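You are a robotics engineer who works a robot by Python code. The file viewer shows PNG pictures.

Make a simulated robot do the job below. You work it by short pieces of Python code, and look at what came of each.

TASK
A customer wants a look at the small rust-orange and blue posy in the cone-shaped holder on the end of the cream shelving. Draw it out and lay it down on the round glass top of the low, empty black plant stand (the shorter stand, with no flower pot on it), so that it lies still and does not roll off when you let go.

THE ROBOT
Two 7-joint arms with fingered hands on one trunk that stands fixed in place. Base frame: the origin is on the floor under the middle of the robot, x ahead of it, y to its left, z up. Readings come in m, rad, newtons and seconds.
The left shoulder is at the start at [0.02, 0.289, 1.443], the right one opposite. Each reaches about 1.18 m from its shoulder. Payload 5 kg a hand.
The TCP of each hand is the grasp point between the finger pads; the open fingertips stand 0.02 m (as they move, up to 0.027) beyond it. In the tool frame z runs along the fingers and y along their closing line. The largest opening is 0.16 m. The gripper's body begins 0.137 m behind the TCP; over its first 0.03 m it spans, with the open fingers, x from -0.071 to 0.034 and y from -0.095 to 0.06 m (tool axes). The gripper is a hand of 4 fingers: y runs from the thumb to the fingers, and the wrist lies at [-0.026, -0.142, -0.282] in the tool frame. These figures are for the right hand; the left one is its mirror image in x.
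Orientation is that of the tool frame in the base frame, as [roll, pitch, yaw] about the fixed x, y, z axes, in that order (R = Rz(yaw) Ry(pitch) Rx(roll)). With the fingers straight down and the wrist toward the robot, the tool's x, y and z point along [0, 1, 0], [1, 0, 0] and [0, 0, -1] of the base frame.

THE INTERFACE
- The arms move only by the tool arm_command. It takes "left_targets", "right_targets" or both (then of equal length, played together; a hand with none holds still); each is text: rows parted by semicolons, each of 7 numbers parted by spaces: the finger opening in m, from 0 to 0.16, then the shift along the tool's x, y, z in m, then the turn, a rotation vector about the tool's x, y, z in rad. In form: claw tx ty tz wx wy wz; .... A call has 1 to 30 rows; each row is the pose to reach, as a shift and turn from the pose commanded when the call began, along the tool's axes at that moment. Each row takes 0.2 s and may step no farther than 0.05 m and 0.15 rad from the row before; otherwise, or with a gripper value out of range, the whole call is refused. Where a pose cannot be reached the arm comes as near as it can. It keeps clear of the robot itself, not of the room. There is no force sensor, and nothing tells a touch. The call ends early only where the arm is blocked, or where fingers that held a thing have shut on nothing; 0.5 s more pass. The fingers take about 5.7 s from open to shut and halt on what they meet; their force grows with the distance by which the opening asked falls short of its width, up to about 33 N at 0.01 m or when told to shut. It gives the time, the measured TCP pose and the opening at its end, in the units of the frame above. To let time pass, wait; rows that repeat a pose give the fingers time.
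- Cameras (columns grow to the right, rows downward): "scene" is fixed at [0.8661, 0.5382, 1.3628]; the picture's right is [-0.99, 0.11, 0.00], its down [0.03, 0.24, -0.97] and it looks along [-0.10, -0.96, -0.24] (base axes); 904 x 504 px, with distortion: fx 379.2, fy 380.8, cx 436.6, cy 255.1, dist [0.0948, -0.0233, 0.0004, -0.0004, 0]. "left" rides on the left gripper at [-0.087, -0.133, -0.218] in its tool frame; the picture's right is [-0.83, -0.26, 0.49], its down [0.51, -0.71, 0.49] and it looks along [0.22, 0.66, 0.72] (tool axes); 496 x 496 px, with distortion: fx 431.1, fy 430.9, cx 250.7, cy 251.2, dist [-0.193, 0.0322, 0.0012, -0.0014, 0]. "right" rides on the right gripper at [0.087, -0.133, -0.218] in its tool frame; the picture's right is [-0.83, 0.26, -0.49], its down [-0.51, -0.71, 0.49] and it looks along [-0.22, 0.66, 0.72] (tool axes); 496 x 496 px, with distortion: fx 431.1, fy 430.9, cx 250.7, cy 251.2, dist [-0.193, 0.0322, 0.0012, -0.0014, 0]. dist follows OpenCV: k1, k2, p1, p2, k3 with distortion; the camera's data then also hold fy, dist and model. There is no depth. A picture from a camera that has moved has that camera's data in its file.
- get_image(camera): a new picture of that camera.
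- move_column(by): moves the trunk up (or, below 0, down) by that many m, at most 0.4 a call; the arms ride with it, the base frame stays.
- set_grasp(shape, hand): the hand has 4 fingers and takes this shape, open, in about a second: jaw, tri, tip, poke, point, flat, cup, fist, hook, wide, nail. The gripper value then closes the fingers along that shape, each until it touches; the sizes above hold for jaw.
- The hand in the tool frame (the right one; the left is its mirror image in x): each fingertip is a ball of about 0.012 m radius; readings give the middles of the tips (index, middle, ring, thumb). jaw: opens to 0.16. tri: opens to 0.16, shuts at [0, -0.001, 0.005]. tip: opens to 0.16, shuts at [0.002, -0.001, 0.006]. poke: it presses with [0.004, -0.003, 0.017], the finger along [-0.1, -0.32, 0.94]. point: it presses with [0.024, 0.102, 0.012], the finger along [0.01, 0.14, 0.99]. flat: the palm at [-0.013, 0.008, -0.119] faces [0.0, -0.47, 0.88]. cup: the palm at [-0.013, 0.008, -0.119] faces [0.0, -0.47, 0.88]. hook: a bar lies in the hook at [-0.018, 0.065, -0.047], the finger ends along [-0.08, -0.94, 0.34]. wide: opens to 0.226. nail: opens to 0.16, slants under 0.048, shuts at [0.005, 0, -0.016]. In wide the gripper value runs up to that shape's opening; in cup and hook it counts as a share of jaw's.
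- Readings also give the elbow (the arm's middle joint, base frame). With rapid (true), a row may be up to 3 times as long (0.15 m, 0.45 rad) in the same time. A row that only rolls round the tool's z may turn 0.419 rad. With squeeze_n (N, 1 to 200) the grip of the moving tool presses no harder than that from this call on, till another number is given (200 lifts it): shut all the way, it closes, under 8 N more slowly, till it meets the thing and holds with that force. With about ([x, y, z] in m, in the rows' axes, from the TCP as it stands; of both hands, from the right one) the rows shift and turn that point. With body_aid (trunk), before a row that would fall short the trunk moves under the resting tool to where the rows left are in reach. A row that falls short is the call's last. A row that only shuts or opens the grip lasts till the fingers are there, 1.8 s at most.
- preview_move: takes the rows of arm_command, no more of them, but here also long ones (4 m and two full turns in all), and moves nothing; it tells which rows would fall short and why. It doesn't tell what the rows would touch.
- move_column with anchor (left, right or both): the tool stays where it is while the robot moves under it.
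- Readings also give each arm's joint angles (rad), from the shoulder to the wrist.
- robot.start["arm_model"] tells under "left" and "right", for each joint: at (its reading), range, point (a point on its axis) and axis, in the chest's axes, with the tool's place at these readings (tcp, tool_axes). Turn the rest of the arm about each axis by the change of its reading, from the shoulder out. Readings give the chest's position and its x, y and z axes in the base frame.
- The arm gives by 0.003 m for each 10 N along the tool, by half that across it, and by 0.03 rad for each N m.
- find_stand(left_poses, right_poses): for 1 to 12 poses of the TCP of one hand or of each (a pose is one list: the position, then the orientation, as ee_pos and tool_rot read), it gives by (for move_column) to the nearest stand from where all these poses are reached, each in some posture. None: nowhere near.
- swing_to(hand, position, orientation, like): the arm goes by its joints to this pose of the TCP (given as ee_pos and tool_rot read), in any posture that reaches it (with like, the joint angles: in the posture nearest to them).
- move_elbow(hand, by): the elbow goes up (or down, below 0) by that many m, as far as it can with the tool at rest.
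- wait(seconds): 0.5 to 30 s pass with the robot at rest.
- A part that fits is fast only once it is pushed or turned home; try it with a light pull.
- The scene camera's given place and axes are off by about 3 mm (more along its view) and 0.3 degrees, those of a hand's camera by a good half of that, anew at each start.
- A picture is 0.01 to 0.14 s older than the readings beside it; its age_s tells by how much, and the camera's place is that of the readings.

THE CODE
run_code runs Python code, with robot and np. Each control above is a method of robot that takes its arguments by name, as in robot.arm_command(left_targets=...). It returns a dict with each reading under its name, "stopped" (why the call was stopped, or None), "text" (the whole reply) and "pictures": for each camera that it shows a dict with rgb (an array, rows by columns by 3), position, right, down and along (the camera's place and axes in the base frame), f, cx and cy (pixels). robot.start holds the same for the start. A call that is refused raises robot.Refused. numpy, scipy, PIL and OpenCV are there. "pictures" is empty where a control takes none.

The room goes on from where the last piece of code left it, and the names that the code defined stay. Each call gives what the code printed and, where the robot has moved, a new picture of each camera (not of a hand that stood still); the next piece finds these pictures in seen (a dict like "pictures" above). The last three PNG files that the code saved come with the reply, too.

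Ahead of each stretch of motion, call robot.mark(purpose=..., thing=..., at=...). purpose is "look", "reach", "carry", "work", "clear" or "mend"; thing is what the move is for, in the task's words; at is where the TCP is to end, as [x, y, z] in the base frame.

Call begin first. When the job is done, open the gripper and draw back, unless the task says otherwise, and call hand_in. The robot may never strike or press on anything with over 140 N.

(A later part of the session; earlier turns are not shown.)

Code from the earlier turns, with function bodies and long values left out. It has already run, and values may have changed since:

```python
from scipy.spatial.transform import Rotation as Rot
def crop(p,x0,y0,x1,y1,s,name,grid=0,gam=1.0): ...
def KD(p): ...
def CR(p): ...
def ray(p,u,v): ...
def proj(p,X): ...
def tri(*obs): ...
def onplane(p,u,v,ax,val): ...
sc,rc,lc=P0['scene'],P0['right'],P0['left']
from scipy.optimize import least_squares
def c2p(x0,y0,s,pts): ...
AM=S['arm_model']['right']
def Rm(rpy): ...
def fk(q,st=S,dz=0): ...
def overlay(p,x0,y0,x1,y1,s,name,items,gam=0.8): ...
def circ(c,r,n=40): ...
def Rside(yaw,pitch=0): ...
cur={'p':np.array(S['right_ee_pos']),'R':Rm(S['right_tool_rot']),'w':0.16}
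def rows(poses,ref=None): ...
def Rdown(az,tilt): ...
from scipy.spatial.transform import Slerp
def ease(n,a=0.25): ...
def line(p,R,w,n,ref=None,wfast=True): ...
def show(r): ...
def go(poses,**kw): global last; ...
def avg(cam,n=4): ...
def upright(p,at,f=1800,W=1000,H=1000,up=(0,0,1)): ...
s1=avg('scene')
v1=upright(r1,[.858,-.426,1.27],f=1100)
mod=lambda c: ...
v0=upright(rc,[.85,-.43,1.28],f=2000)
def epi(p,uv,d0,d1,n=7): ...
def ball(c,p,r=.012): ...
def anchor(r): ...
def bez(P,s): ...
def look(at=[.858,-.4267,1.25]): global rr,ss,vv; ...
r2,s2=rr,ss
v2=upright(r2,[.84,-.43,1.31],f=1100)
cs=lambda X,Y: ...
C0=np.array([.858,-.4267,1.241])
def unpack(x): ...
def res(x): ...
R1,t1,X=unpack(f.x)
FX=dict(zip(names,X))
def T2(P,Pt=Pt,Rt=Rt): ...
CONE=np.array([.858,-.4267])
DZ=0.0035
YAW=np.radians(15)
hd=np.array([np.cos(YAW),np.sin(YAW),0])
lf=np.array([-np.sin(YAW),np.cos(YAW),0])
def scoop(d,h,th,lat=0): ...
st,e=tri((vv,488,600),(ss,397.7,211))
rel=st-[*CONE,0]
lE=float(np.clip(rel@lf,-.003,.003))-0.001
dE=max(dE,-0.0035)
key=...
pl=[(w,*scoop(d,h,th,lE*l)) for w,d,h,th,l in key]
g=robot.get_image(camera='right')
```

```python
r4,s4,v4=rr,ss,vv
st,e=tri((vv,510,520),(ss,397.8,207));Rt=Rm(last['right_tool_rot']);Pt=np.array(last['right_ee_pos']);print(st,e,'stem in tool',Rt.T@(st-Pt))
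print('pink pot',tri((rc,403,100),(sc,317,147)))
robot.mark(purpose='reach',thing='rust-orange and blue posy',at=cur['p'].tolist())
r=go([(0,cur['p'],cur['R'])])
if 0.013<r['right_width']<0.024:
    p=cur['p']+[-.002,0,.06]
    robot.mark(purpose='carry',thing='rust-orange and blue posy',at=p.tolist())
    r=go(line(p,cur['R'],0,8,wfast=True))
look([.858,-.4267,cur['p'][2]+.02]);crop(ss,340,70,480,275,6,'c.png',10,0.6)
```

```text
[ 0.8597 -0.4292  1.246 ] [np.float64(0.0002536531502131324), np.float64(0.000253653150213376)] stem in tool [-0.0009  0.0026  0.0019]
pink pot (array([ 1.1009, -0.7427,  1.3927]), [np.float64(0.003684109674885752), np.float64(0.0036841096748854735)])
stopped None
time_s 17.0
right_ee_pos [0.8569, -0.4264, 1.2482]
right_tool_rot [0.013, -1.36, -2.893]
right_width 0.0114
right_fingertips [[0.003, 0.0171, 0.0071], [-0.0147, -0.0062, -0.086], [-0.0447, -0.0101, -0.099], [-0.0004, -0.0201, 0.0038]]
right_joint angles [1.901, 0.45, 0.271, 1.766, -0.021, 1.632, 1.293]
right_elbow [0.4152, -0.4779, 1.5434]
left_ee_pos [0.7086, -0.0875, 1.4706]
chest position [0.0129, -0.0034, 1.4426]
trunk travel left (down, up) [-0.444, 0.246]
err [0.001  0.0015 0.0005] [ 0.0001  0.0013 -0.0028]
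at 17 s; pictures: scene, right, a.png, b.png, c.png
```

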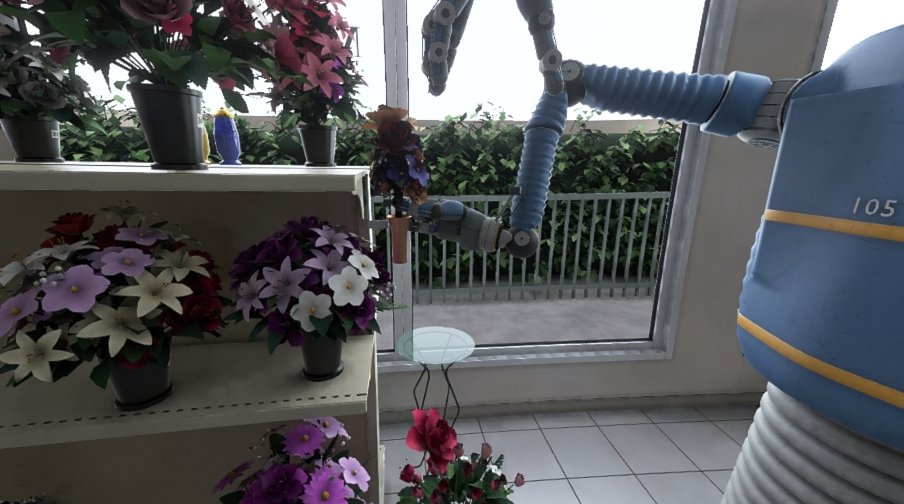

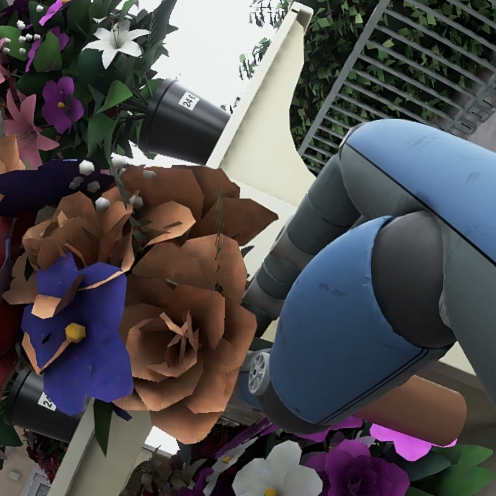

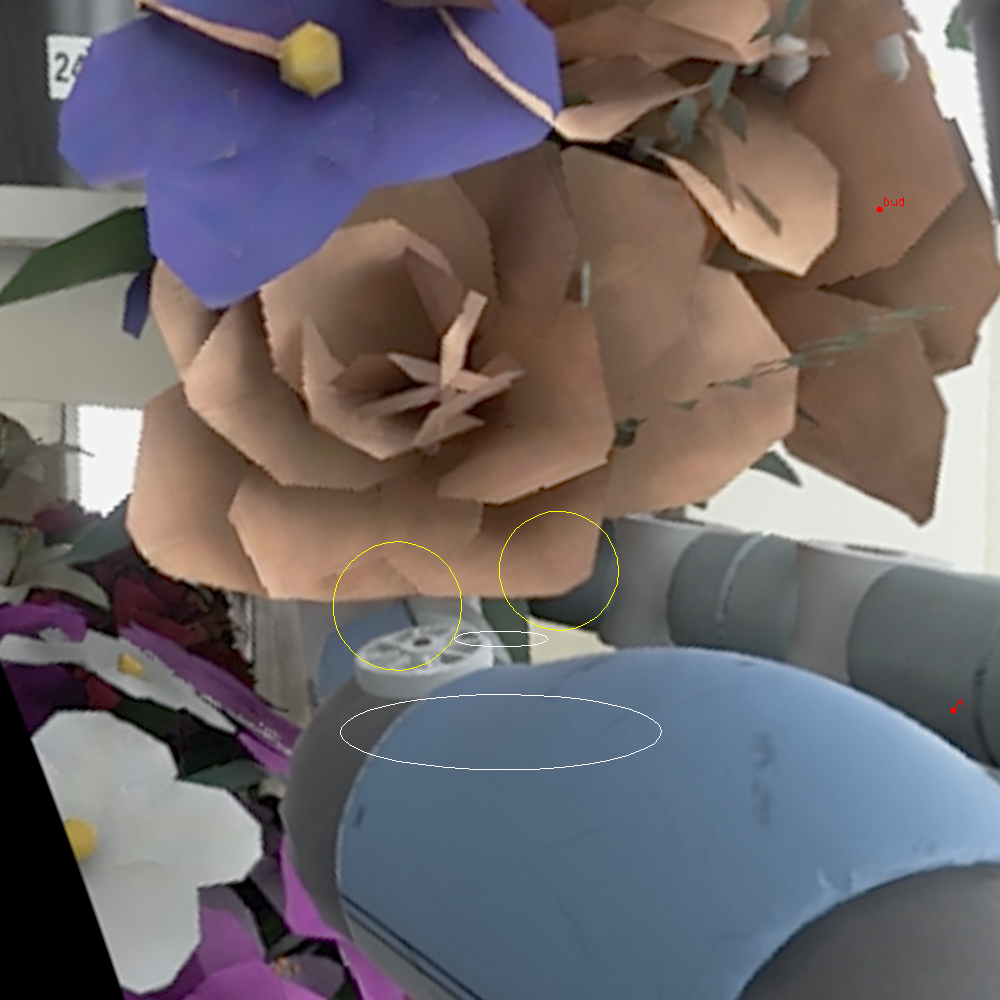

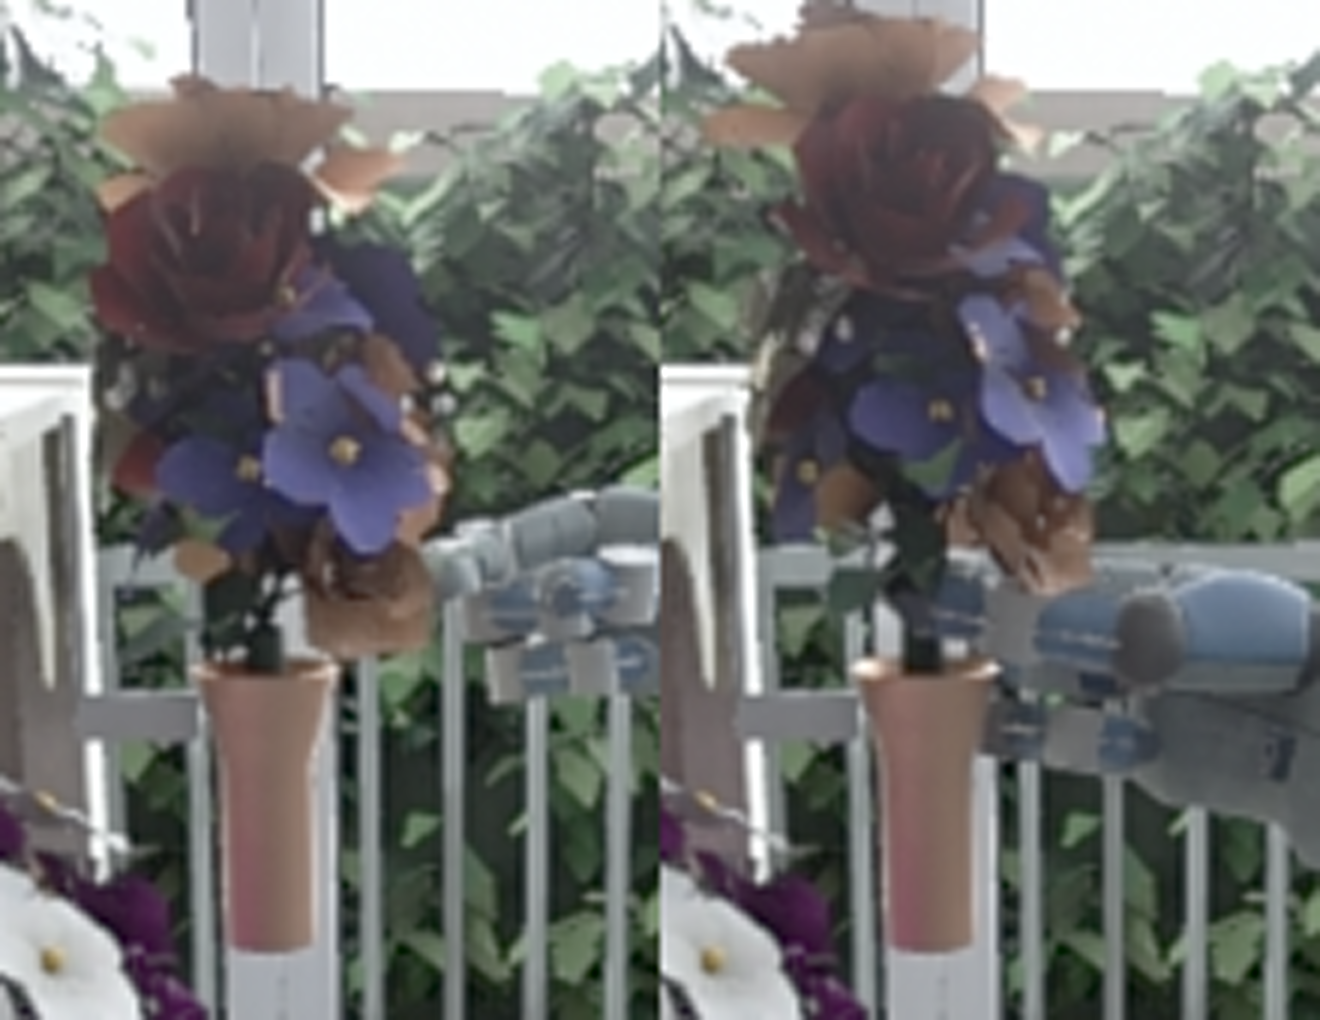

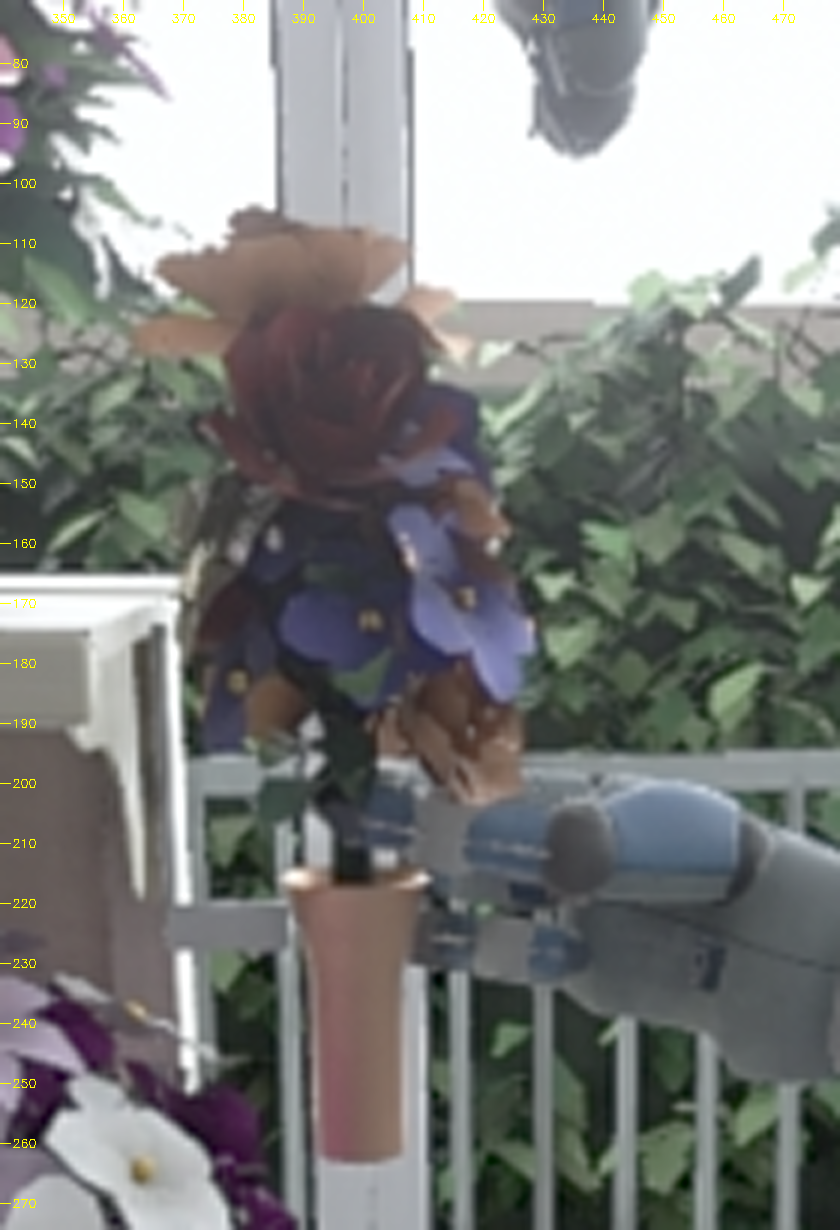

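```python
r5,s5,v5=rr,ss,vv;last5=last
p=cur['p']+[-.002,0,.07]
robot.mark(purpose='carry',thing='rust-orange and blue posy',at=p.tolist())
r=go(line(p,cur['R'],0,8))
rr=avg('right',2);ss=avg('scene')
crop(ss,340,50,480,275,5,'c.png',10,0.6)
crop({'rgb':np.hstack([r5['rgb'],rr['rgb']])},0,0,992,496,2,'a.png',0,0.6)
```

```text
stopped None
time_s 18.9
right_ee_pos [0.855, -0.4283, 1.3189]
right_tool_rot [0.018, -1.362, -2.897]
right_width 0.0114
right_fingertips [[0.003, 0.0171, 0.0071], [-0.0139, -0.0037, -0.092], [-0.0449, -0.0062, -0.1037], [0.0005, -0.0194, 0.0038]]
right_joint angles [2.054, 0.48, 0.258, 1.864, -0.002, 1.585, 1.237]
right_elbow [0.3899, -0.4886, 1.5999]
left_ee_pos [0.7085, -0.0873, 1.4706]
chest position [0.0126, -0.0035, 1.4426]
trunk travel left (down, up) [-0.444, 0.246]
err [ 0.0011 -0.0004  0.0012] [ 0.0012 -0.0007 -0.0036]
at 19 s; pictures: scene, right, c.png, a.png
```

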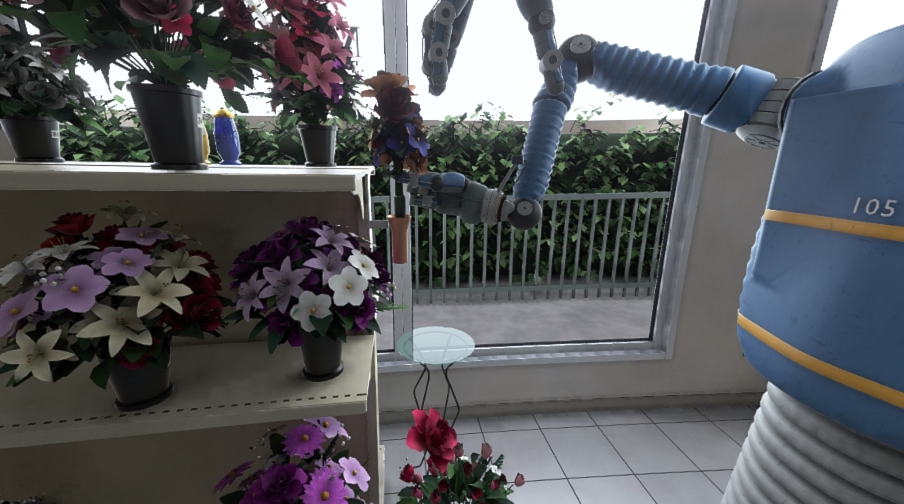

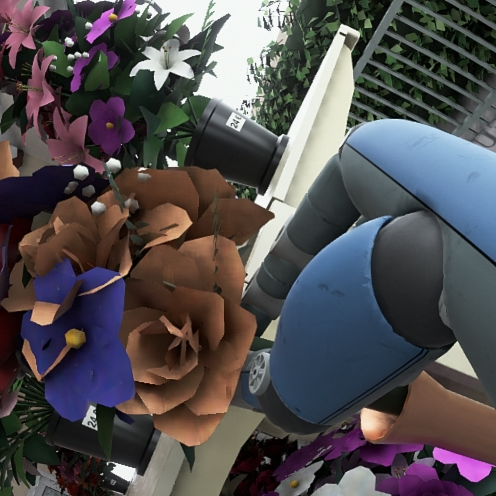

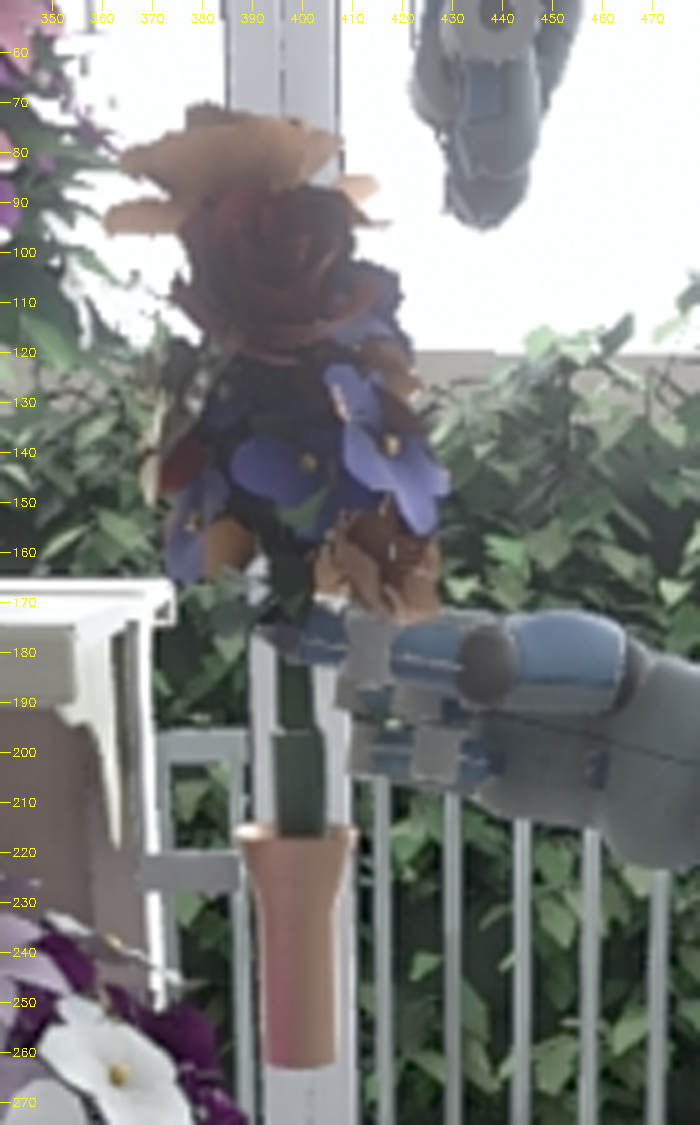

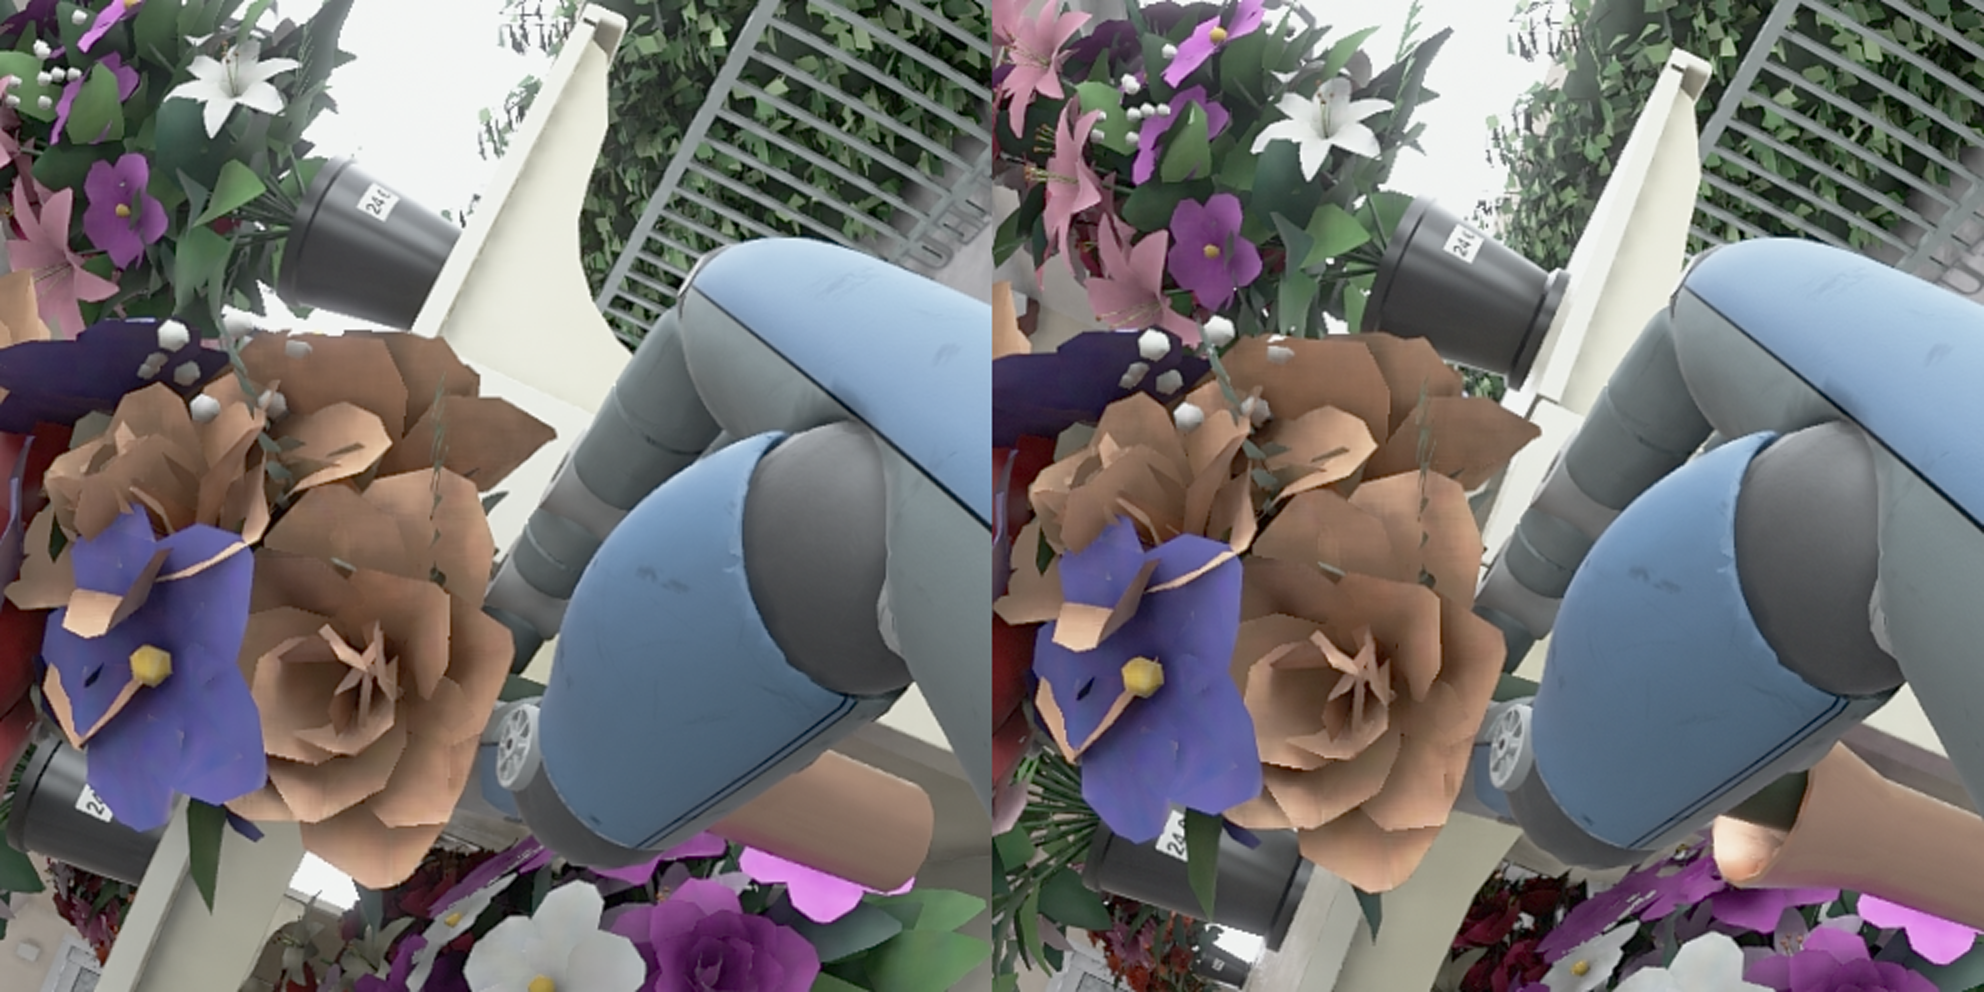

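```python
r6,s6=rr,ss;last6=last
crop(r6,0,140,300,496,3,'a.png',20,0.6)
crop(s6,350,60,440,230,8,'b.png',5,0.5)
R0=Rot.from_euler('zy',[33,2.5],degrees=True).as_matrix();t0=np.array([.858,-.4267,1.337])
nm=['h1','h2','h3','h4','b1','b2','b3','K','tipb','G','A','S']
overlay(r6,0,140,300,496,3,'c.png',[(np.array([R0@(FX[n]-C0)+t0]),(255,255,0),[n]) for n in nm],0.6)
```

```text
at 19 s; pictures: a.png, b.png, c.png
```

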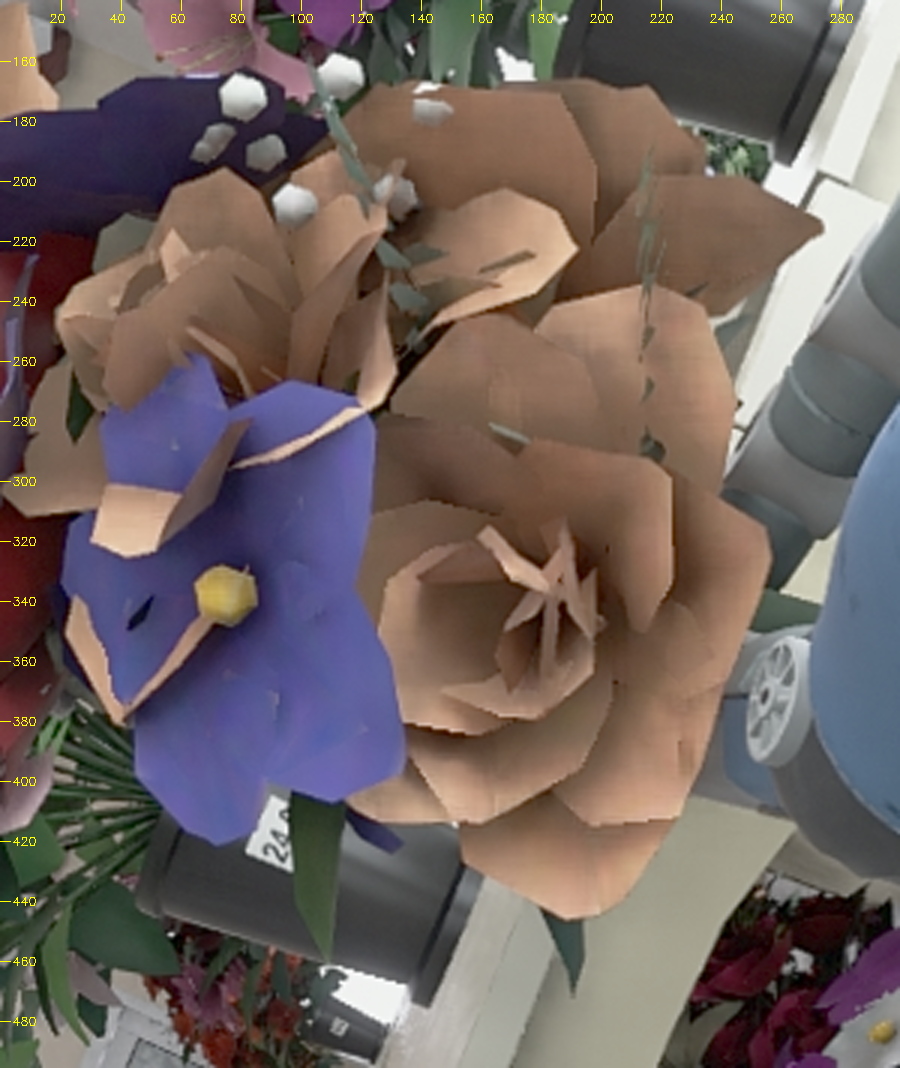

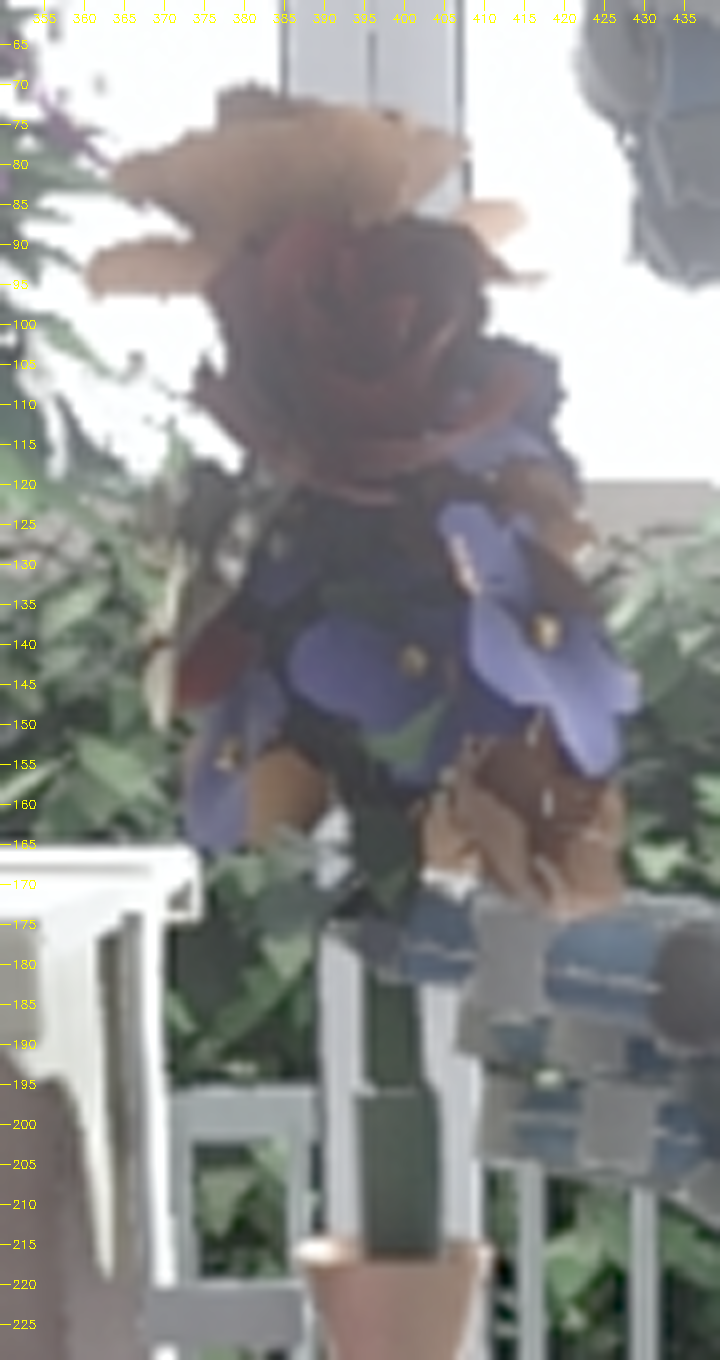

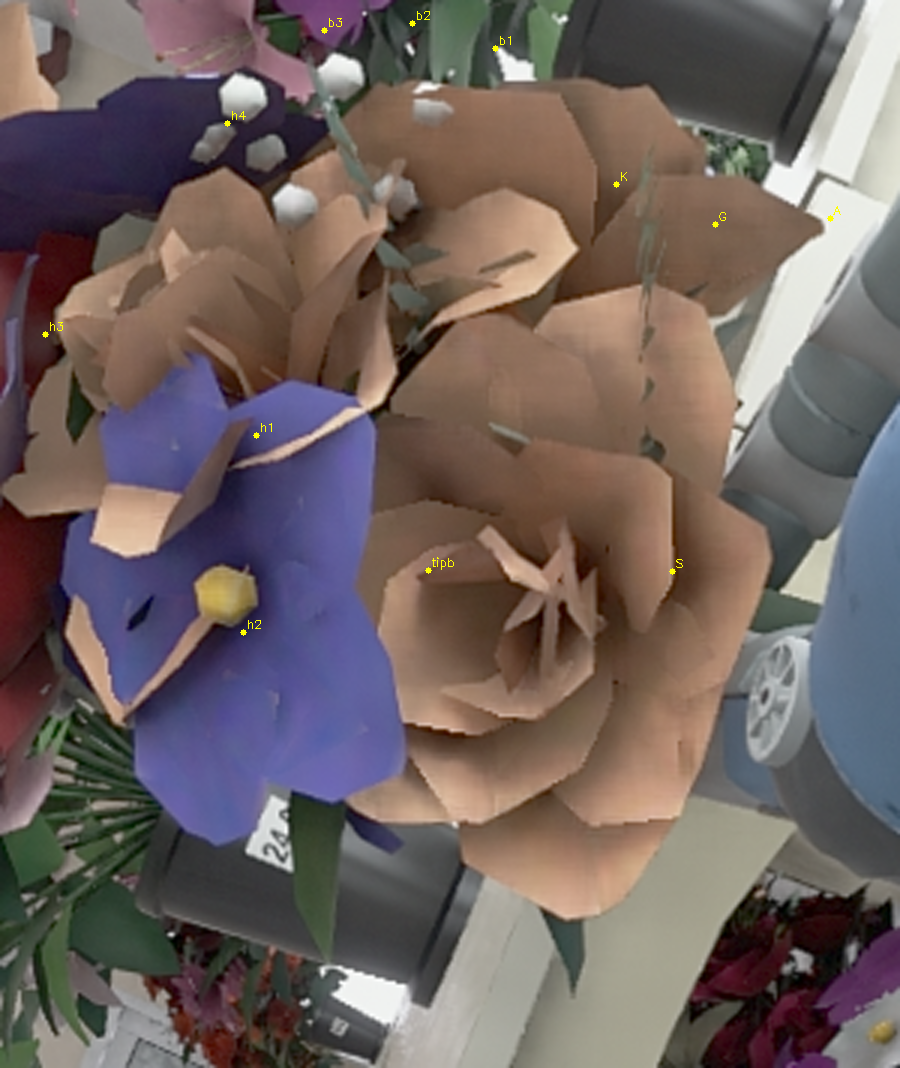

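```python
ca=lambda X,Y:(X/3-.5,140+Y/3-.5); cb=lambda X,Y:(350+X/8-.5,60+Y/8-.5)
M={n:FX[n]-C0 for n in FX}   # posy frame: origin at stem top, z along the stem
def fitpose(obs,R0,t0):
    rs=[(M[n] if isinstance(n,str) else np.array(n),*ray(p,u,v)) for n,p,u,v in obs]
    def res(x):
        R=Rot.from_rotvec(x[:3]).as_matrix()@R0
        return np.concatenate([np.cross(R@m+x[3:]-o,d) for m,o,d in rs])
    f=least_squares(res,np.r_[0,0,0,t0],loss='soft_l1',f_scale=.0015)
    print('res mm',np.round(1000*np.linalg.norm(f.fun.reshape(-1,3),axis=1),1))
    return Rot.from_rotvec(f.x[:3]).as_matrix()@R0,f.x[3:]
obs=[('h1',r6,*ca(225,595)),('b1',r6,*ca(430,106)),('b2',r6,*ca(339,76)),('b3',r6,*ca(243,96)),('K',r6,*ca(578,248)),('tipb',r6,*ca(403,760)),('G',r6,*ca(702,305)),('A',r6,*ca(822,230)),
('h1',s6,*cb(546,631)),('h2',s6,*cb(414,660)),('tipb',s6,*cb(600,777)),('b2',s6,*cb(590,540))]
R6,t6=fitpose(obs,R0,t0);print(np.degrees(Rot.from_matrix(R6).as_rotvec()),t6,'axis',R6[:,2])
Rt=Rm(last['right_tool_rot']);Pt=np.array(last['right_ee_pos'])
Rin,tin=Rt.T@R6,Rt.T@(t6-Pt);print('in tool',Rin,tin)
# silhouettes (convex outlines) -> half spaces in the posy frame
from scipy.spatial import ConvexHull,HalfspaceIntersection
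HS=[]
def addsil(p,R,t,chain):
    for a,b in zip(chain[:-1],chain[1:]):
        o,d1=ray(p,*a);o,d2=ray(p,*b);n=np.cross(d1,d2);n/=np.linalg.norm(n)
        n=R.T@n;o=R.T@(o-t);c=np.array([0,-.01,.1])
        if n@(c-o)>0:n=-n
        HS.append([*n,-n@o])
I=np.eye(3)
addsil(s1,I,C0,[cs(*q) for q in [(290,1030),(160,945),(115,700),(95,410),(112,160),(240,75),(440,95),(625,210),(706,620),(700,770),(668,1015),(600,1045),(290,1040)]])
addsil(s2,R1,C0+t1,[cs(*q) for q in [(290,1040),(145,945),(100,750),(33,280),(45,165),(200,70),(390,92),(480,130),(575,205),(680,740),(665,950),(620,1030)]])
addsil(s6,R6,t6,[cb(*q) for q in [(185,850),(143,690),(85,275),(108,175),(225,88),(470,140),(548,275),(640,690),(622,895)]])
addsil(v1,I,C0,[(738,597),(770,440),(745,88)]);addsil(v1,I,C0,[(335,625),(279,482),(307,222)])
addsil(v0,I,C0,[(715,775),(815,665),(845,560),(855,30)]);addsil(v0,I,C0,[(342,755),(275,675),(208,545),(200,195),(295,60)])
addsil(v2,R1,C0+t1,[(790,660),(801,530),(720,100)]);addsil(v2,R1,C0+t1,[(218,745),(199,520),(197,352)])
addsil(r6,R6,t6,[ca(*q) for q in [(822,225),(650,87),(340,53),(25,0)]]);addsil(r6,R6,t6,[ca(*q) for q in [(575,995),(330,962)]])
HS.append([0,0,-1,-.008])
hv=HalfspaceIntersection(np.array(HS),np.array([0,-.01,.1])).intersections
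print(len(hv),hv.min(0),hv.max(0))
foot=circ([0,0,-.134],.0125,16)
ALL=np.vstack([hv,foot])
def lie(az,P=None):
    # down direction (posy frame) with foot and head both on the plane
    best=None
    for tl in np.radians(np.arange(5,40,.1)):
        d=np.array([np.cos(az)*np.cos(tl),np.sin(az)*np.cos(tl),-np.sin(tl)])
        e=abs((hv@d).max()-(foot@d).max())
        if best is None or e<best[0]:best=(e,tl,d)
    return best[1],best[2]
for az in range(-110,111,10):
    tl,d=lie(np.radians(az));h=(ALL@d).max()
    print(az,'tilt %.1f'%np.degrees(tl),'com heights',[round(1000*(h-np.array(c)@d),1) for c in ([0,0,-.03],[-.002,-.005,.03],[-.004,-.01,.09])],'contact',hv[np.argmax(hv@d)])
```

```text
res mm [ 1.   1.5  0.5  0.9  1.2  1.1  2.2  1.   1.   3.5  0.6 11.1]
[-3.8125  0.8094 19.2857] [ 0.857  -0.4178  1.3349] axis [0.0028 0.0676 0.9977]
in tool [[-0.2308 -0.0423  0.9721]
 [-0.0737 -0.9954 -0.0608]
 [ 0.9702 -0.0857  0.2266]] [ 0.0148 -0.0096  0.0079]
86 [-0.0835 -0.0975 -0.008 ] [0.0666 0.0753 0.2221]
-110 tilt 31.3 com heights [np.float64(64.5), np.float64(91.1), np.float64(117.7)] contact [-0.0141 -0.0894 -0.008 ]
-100 tilt 31.8 com heights [np.float64(65.4), np.float64(92.5), np.float64(119.7)] contact [-0.0141 -0.0894 -0.008 ]
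-90 tilt 31.4 com heights [np.float64(64.8), np.float64(91.8), np.float64(118.8)] contact [-0.0141 -0.0894 -0.008 ]
-80 tilt 30.2 com heights [np.float64(63.0), np.float64(89.2), np.float64(115.5)] contact [-0.0141 -0.0894 -0.008 ]
-70 tilt 30.3 com heights [np.float64(63.3), np.float64(90.1), np.float64(116.9)] contact [ 0.0266 -0.0818 -0.008 ]
-60 tilt 29.8 com heights [np.float64(62.3), np.float64(89.2), np.float64(116.2)] contact [ 0.0375 -0.0812  0.0004]
-50 tilt 28.8 com heights [np.float64(61.0), np.float64(87.7), np.float64(114.4)] contact [ 0.0375 -0.0812  0.0004]
-40 tilt 27.0 com heights [np.float64(58.3), np.float64(84.1), np.float64(109.8)] contact [ 0.0375 -0.0812  0.0004]
-30 tilt 24.3 com heights [np.float64(54.1), np.float64(78.1), np.float64(102.1)] contact [ 0.0375 -0.0812  0.0004]
-20 tilt 20.6 com heights [np.float64(48.3), np.float64(69.6), np.float64(90.8)] contact [ 0.0375 -0.0812  0.0004]
-10 tilt 17.2 com heights [np.float64(42.5), np.float64(61.3), np.float64(80.1)] contact [ 0.0514 -0.0395  0.0121]
0 tilt 16.3 com heights [np.float64(41.2), np.float64(59.9), np.float64(78.7)] contact [0.0568 0.0093 0.0176]
10 tilt 18.5 com heights [np.float64(44.7), np.float64(66.4), np.float64(88.1)] contact [0.0535 0.066  0.0209]
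20 tilt 21.3 com heights [np.float64(49.4), np.float64(74.5), np.float64(99.7)] contact [0.0535 0.066  0.0209]
30 tilt 23.4 com heights [np.float64(52.7), np.float64(80.4), np.float64(108.1)] contact [0.0535 0.066  0.0209]
40 tilt 24.6 com heights [np.float64(54.7), np.float64(84.0), np.float64(113.2)] contact [0.0535 0.066  0.0209]
50 tilt 25.1 com heights [np.float64(55.4), np.float64(85.5), np.float64(115.6)] contact [0.0535 0.066  0.0209]
60 tilt 24.8 com heights [np.float64(54.8), np.float64(84.8), np.float64(114.9)] contact [0.0535 0.066  0.0209]
70 tilt 23.7 com heights [np.float64(53.2), np.float64(82.3), np.float64(111.3)] contact [0.0535 0.066  0.0209]
80 tilt 23.4 com heights [np.float64(52.8), np.float64(81.4), np.float64(110.1)] contact [ 0.0206  0.0673 -0.0014]
90 tilt 23.8 com heights [np.float64(53.4), np.float64(82.1), np.float64(110.9)] contact [-0.0183  0.0706 -0.0021]
100 tilt 24.6 com heights [np.float64(54.6), np.float64(83.8), np.float64(112.9)] contact [-0.0183  0.0706 -0.0021]
110 tilt 24.6 com heights [np.float64(54.5), np.float64(83.1), np.float64(111.7)] contact [-0.0183  0.0706 -0.0021]
at 19 s; pictures: none, as the robot has not moved
```

```python
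def placepose(az,Rin,tin,roll=-3,tilt=16.5,off=-0.018,gap=0,G=G):
    a,tl=np.radians([roll,tilt])
    d=np.array([np.cos(a)*np.cos(tl),np.sin(a)*np.cos(tl),-np.sin(tl)])
    hp=np.array([0,0,1.])-d*d[2];hp/=np.linalg.norm(hp)
    h=np.array([np.cos(np.radians(az)),np.sin(np.radians(az)),0]);dn=np.array([0,0,-1.])
    Rp=np.c_[h,dn,np.cross(h,dn)]@np.c_[hp,d,np.cross(hp,d)].T
    tp=G[:3]+off*h+[0,0,(ALL@d).max()+gap]
    Rt=Rp@Rin.T;return tp-Rt@tin,Rt
lo,hi=np.array(AM['range']).T
def ik(p,R,q0,st,dz):
    def res(q):
        P,Q,_=fk(q,st,dz);return np.r_[(P-p)*10,Rot.from_matrix(R.T@Q).as_rotvec()*3,(q-q0)*.01]
    f=least_squares(res,np.clip(q0,lo+.06,hi-.06),bounds=(lo+.05,hi-.05));return f.x,np.linalg.norm(f.fun[:6])
q6=np.array(last['right_joint angles'])
for az in (20,35,50,65):
    p,R=placepose(az,Rin,tin)
    print(az,p,R[:,2],'wrist',p+R@[-.026,-.142,-.282],robot.find_stand(right_poses=[[*p,*Rot.from_matrix(R).as_euler('xyz')]])['text'])
    for dz in (-.15,-.25,-.3): print('   ',dz,*ik(p,R,np.array([1.6,.6,-.5,.8,-.8,1.,1.]),last,dz))
```

```text
20 [ 0.6891 -0.8348  0.7188] [ 0.4758  0.1361 -0.8689] wrist [ 0.4933 -0.7433  0.9505] by: -0.3
    -0.15 [ 1.676   0.5835 -0.3457  1.2472 -0.3276  0.4164  1.3298] 4.1293571840039926e-05
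    -0.25 [ 1.9252  0.5587 -0.4635  1.4187 -0.4097  0.3866  1.3516] 4.260860617187682e-05
    -0.3 [ 2.043   0.5448 -0.511   1.4798 -0.4595  0.3516  1.3661] 4.3485344636054586e-05
35 [ 0.6953 -0.842   0.7188] [ 0.4244  0.2546 -0.8689] wrist [ 0.4825 -0.8042  0.9505] by: -0.4
    -0.15 [ 1.6266  0.6967 -0.2965  1.091  -0.8867  0.4836  1.5948] 8.596844722763736e-05
    -0.25 [ 1.9079  0.6852 -0.4298  1.2762 -0.978   0.4565  1.6089] 9.764423752957869e-05
    -0.3 [ 2.0176  0.6462 -0.5162  1.3406 -1.0503  0.4569  1.6898] 0.00011587787572882512
50 [ 0.7031 -0.8473  0.7188] [ 0.344   0.3558 -0.8689] wrist [ 0.4879 -0.8659  0.9505] by: -0.4
    -0.15 [ 1.423   0.6436 -0.5199  0.8167 -1.1029  0.7608  1.9704] 0.00012855440695436535
    -0.25 [ 1.6881  0.6032 -0.659   1.044  -1.1739  0.8067  1.9597] 9.875708508679287e-05
    -0.3 [ 1.7868  0.5685 -0.7411  1.1178 -1.2068  0.8366  1.9927] 9.557731312346617e-05
65 [ 0.7121 -0.8504  0.7188] [ 0.2402  0.4327 -0.8689] wrist [ 0.509  -0.9241  0.9505] by: -0.4
    -0.15 [ 1.0447  0.7682 -0.6823  0.1629 -1.0835  0.9067  2.3059] 0.058227421708817804
    -0.25 [ 1.4647  0.6759 -0.7495  0.6578 -1.226   1.0371  2.1138] 0.00015006612667945536
    -0.3 [ 1.5929  0.647  -0.8155  0.7696 -1.2637  1.072   2.1032] 0.00011604124049655118
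at 19 s; pictures: scene
```

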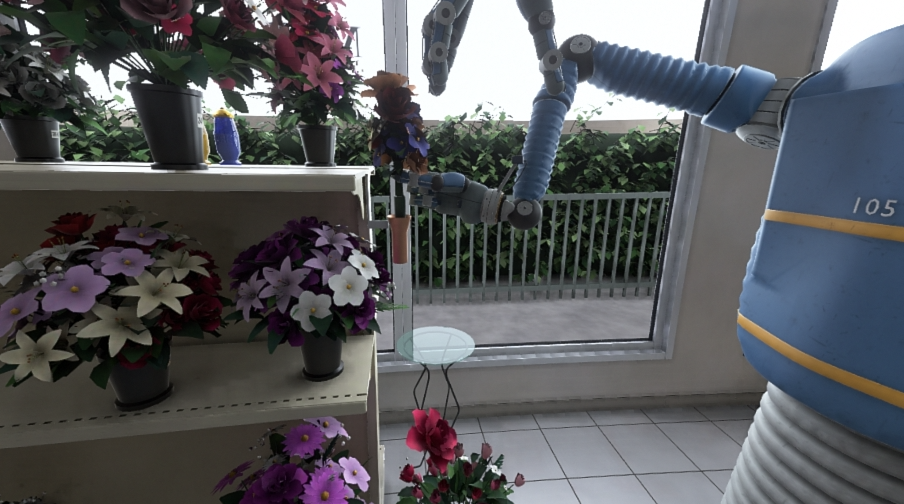

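```python
print('shelf far corner',tri((r6,343,25),(s6,373.5,165.5)),'post',tri((rc,287,106),(r6,270,205)))
def posypts(p,R,P=ALL): return (P@Rin.T+tin)@R.T+p
for az in (-75,-60,-45,-30,0,35,50):
    p,R=placepose(az,Rin,tin)
    print(az,p,'xmax %.3f'%posypts(p,R)[:,0].max(),'wrist',p+R@[-.026,-.142,-.282],'cam',p+R@[.087,-.133,-.218],robot.find_stand(right_poses=[[*p,*Rot.from_matrix(R).as_euler('xyz')]])['text'],'turn',round(Rot.from_matrix(cur['R'].T@R).magnitude(),2))
    for dz in (0,-.2): print('   ',dz,*ik(p,R,np.array([1.6,.4,0,1.3,0,1.,1.]),last,dz))
```

```text
shelf far corner (array([ 0.9395, -0.8973,  1.3359]), [np.float64(0.003613115814438658), np.float64(0.003613115814438712)]) post (array([ 0.9548, -0.5858,  1.3347]), [np.float64(0.002943601025094827), np.float64(0.0029436010250950538)])
-75 [ 0.702  -0.7828  0.7188] xmax 0.820 wrist [ 0.8103 -0.5958  0.9505] cam [ 0.8269 -0.725   0.9509] by: None turn 1.97
    0 [ 1.0478  0.3883  0.8177  0.1609  1.758   1.2489 -0.0837] 0.8342949394082821
    -0.2 [ 1.2496  0.4209  1.1107  0.1612  1.4252  1.5791 -0.2042] 0.22655695179689156
-60 [ 0.6944 -0.7884  0.7188] xmax 0.843 wrist [ 0.7505 -0.5798  0.9505] cam [ 0.8    -0.7002  0.9509] by: -0.4 turn 1.79
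    0 [ 1.0078  0.3939  0.9672  0.161   1.5019  1.1743 -0.2138] 0.47273776779537496
    -0.2 [ 1.3886  0.6099  0.917   0.6467  1.4252  1.4737 -0.1165] 0.00023283540963154966
-45 [ 0.6884 -0.7958  0.7188] xmax 0.870 wrist [ 0.6886 -0.5797  0.9505] cam [ 0.7676 -0.6832  0.9509] by: -0.4 turn 1.63
    0 [ 0.9681  0.4098  1.091   0.1618  1.2868  1.0694 -0.3445] 0.12391735327590228
    -0.2 [ 1.5691  0.726   0.6599  1.0223  1.3666  1.2716 -0.0616] 0.0001442305692480142
-30 [ 0.6845 -0.8045  0.7188] xmax 0.895 wrist [ 0.6288 -0.5957  0.9505] cam [ 0.7319 -0.6752  0.9509] by: -0.4 turn 1.49
    0 [ 1.1236  0.5896  0.7479  0.6237  1.2529  0.903  -0.16  ] 0.0003097510603805889
    -0.2 [ 1.7172  0.7698  0.419   1.2405  1.2431  1.0461 -0.0437] 0.00013893712995260364
0 [ 0.684  -0.8233  0.7188] xmax 0.920 wrist [ 0.5314 -0.6703  0.9505] cam [ 0.6604 -0.6877  0.9509] by: -0.3 turn 1.3
    0 [ 1.2824  0.4418 -0.2268  0.8989  0.785   0.2911  0.7283] 0.00023941283331478
    -0.2 [ 1.7785  0.3772 -0.4576  1.4096  0.4277  0.305   1.0258] 8.089061440553081e-05
35 [ 0.6953 -0.842   0.7188] xmax 0.927 wrist [ 0.4825 -0.8042  0.9505] cam [ 0.5982 -0.7445  0.9509] by: -0.4 turn 1.29
    0 [ 1.0579  0.6091 -0.2618  0.5229 -0.8586  0.4488  1.9689] 0.000488582032873043
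    -0.2 [ 1.8391  1.0055  0.0824  1.194  -0.7449  0.2082  0.8979] 0.00020538971859454018
50 [ 0.7031 -0.8473  0.7188] xmax 0.906 wrist [ 0.4879 -0.8659  0.9505] cam [ 0.5841 -0.7782  0.9509] by: -0.4 turn 1.36
    0 [ 0.8414  0.6529 -0.5785  0.1617 -0.8513  0.5727  2.2582] 0.22521534079370323
    -0.2 [ 1.5252  0.5806 -0.6812  0.9466 -1.0477  0.8397  1.9899] 0.0001835163878972902
at 19 s; pictures: scene
```

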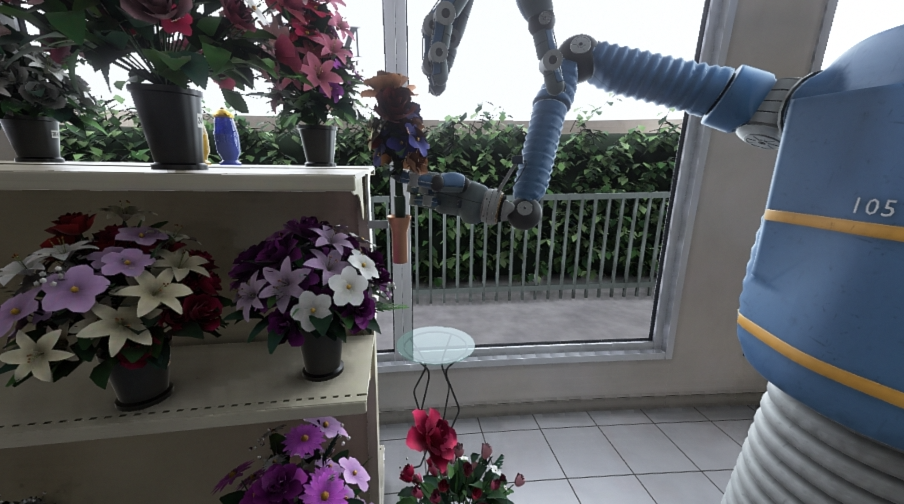

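```python
AZ=-33
pF,RF=placepose(AZ,Rin,tin)
def carry(zend,n=30):
    p0=cur['p'].copy();up=p0+[-.002,.003,.045];end=np.array([pF[0]-.01,pF[1],zend])
    ctrl=[up,up+[-.005,0,.04],[.66,-.52,1.44],[.64,-.78,1.25],end]
    S_=np.linspace(0,1,400)
    P=np.vstack([np.linspace(p0,up,30)[:-1],[bez(ctrl,s) for s in S_]])
    L=np.r_[0,np.cumsum(np.linalg.norm(np.diff(P,axis=0),axis=1))]
    sl=Slerp([0,1],Rot.from_matrix([cur['R'],RF]));out=[]
    for s in ease(n,.25):
        l=s*L[-1];u=np.clip((l-.10)/(L[-1]-.10),0,1);u=u*u/(.3-.15*.15/1+0) if False else (u*u/.3 if u<.15 else u-.075)/.925
        out.append((0,np.array([np.interp(l,L,P[:,i]) for i in range(3)]),sl(min(u,1)).as_matrix()))
    return out
pl=carry(1.05)
for i,(w,p,R) in enumerate(pl):
    Q=posypts(p,R);ft=posypts(p,R,foot)
    pp,RR=(cur['p'],cur['R']) if i==0 else pl[i-1][1:]
    print(i,p,'xmax %.3f'%Q[:,0].max(),'foot',ft.mean(0),'step %.3f %.3f'%(np.linalg.norm(p-pp),Rot.from_matrix(RR.T@R).magnitude()))
print(robot.preview_move(right_targets=rows(pl[1::2]+[(0,[pF[0],pF[1],z],RF) for z in np.arange(1.02,.7,-.03)]))['text'])
```

```text
0 [ 0.8538 -0.4278  1.3197] xmax 0.938 foot [ 0.8561 -0.4256  1.202 ] step 0.002 0.000
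1 [ 0.8535 -0.4274  1.3256] xmax 0.938 foot [ 0.8559 -0.4252  1.2079] step 0.006 0.000
2 [ 0.8531 -0.4267  1.3355] xmax 0.937 foot [ 0.8554 -0.4246  1.2178] step 0.010 0.000
3 [ 0.8524 -0.4258  1.3493] xmax 0.937 foot [ 0.8548 -0.4236  1.2316] step 0.014 0.000
4 [ 0.8506 -0.4253  1.3668] xmax 0.935 foot [ 0.853  -0.4231  1.2492] step 0.018 0.000
5 [ 0.8361 -0.4335  1.3802] xmax 0.920 foot [ 0.8385 -0.4313  1.2625] step 0.021 0.000
6 [ 0.8162 -0.448   1.3872] xmax 0.900 foot [ 0.8185 -0.4458  1.2696] step 0.026 0.000
7 [ 0.7944 -0.4671  1.3894] xmax 0.880 foot [ 0.7956 -0.4647  1.2717] step 0.029 0.012
8 [ 0.7739 -0.4883  1.3873] xmax 0.866 foot [ 0.7711 -0.4852  1.2696] step 0.030 0.041
9 [ 0.7553 -0.5107  1.3817] xmax 0.857 foot [ 0.7456 -0.5059  1.2645] step 0.030 0.071
10 [ 0.7386 -0.5336  1.3734] xmax 0.852 foot [ 0.7207 -0.5267  1.2572] step 0.030 0.086
11 [ 0.7238 -0.5569  1.3626] xmax 0.847 foot [ 0.6979 -0.5474  1.2482] step 0.030 0.086
12 [ 0.7108 -0.5802  1.3497] xmax 0.845 foot [ 0.6772 -0.5679  1.2376] step 0.030 0.086
13 [ 0.6996 -0.6033  1.335 ] xmax 0.844 foot [ 0.6586 -0.5878  1.2258] step 0.030 0.086
14 [ 0.69   -0.6261  1.3187] xmax 0.846 foot [ 0.642  -0.6071  1.2129] step 0.030 0.086
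15 [ 0.6819 -0.6483  1.3008] xmax 0.847 foot [ 0.6274 -0.6257  1.199 ] step 0.030 0.086
16 [ 0.6754 -0.6698  1.2816] xmax 0.850 foot [ 0.6147 -0.6433  1.1843] step 0.030 0.086
17 [ 0.6703 -0.6905  1.261 ] xmax 0.853 foot [ 0.604  -0.6599  1.1687] step 0.030 0.086
18 [ 0.6665 -0.7102  1.2392] xmax 0.858 foot [ 0.5951 -0.6754  1.1523] step 0.030 0.086
19 [ 0.664  -0.7287  1.2163] xmax 0.862 foot [ 0.5882 -0.6895  1.1352] step 0.030 0.086
20 [ 0.6628 -0.7459  1.1922] xmax 0.866 foot [ 0.5832 -0.7022  1.1173] step 0.030 0.086
21 [ 0.6627 -0.7616  1.1671] xmax 0.869 foot [ 0.58   -0.7133  1.0987] step 0.030 0.086
22 [ 0.6638 -0.7751  1.1413] xmax 0.872 foot [ 0.5786 -0.7223  1.0796] step 0.029 0.084
23 [ 0.6657 -0.7853  1.1179] xmax 0.875 foot [ 0.5789 -0.7285  1.0622] step 0.026 0.074
24 [ 0.668  -0.7924  1.0975] xmax 0.877 foot [ 0.5803 -0.7323  1.0471] step 0.022 0.063
25 [ 0.6702 -0.7972  1.0806] xmax 0.878 foot [ 0.582  -0.7343  1.0344] step 0.018 0.051
26 [ 0.6722 -0.8     1.0672] xmax 0.879 foot [ 0.5839 -0.7351  1.0245] step 0.014 0.040
27 [ 0.6738 -0.8016  1.0577] xmax 0.880 foot [ 0.5854 -0.7353  1.0173] step 0.010 0.028
28 [ 0.6748 -0.8024  1.0519] xmax 0.880 foot [ 0.5864 -0.7352  1.013 ] step 0.006 0.017
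29 [ 0.6751 -0.8026  1.05  ] xmax 0.880 foot [ 0.5867 -0.7351  1.0116] step 0.002 0.006
every row is in reach
right fingertips at the last pose, as now bent (base frame): [[0.681, -0.822, 0.718], [0.642, -0.766, 0.795], [0.618, -0.745, 0.79], [0.7, -0.791, 0.719]]
at 19 s; pictures: scene
```

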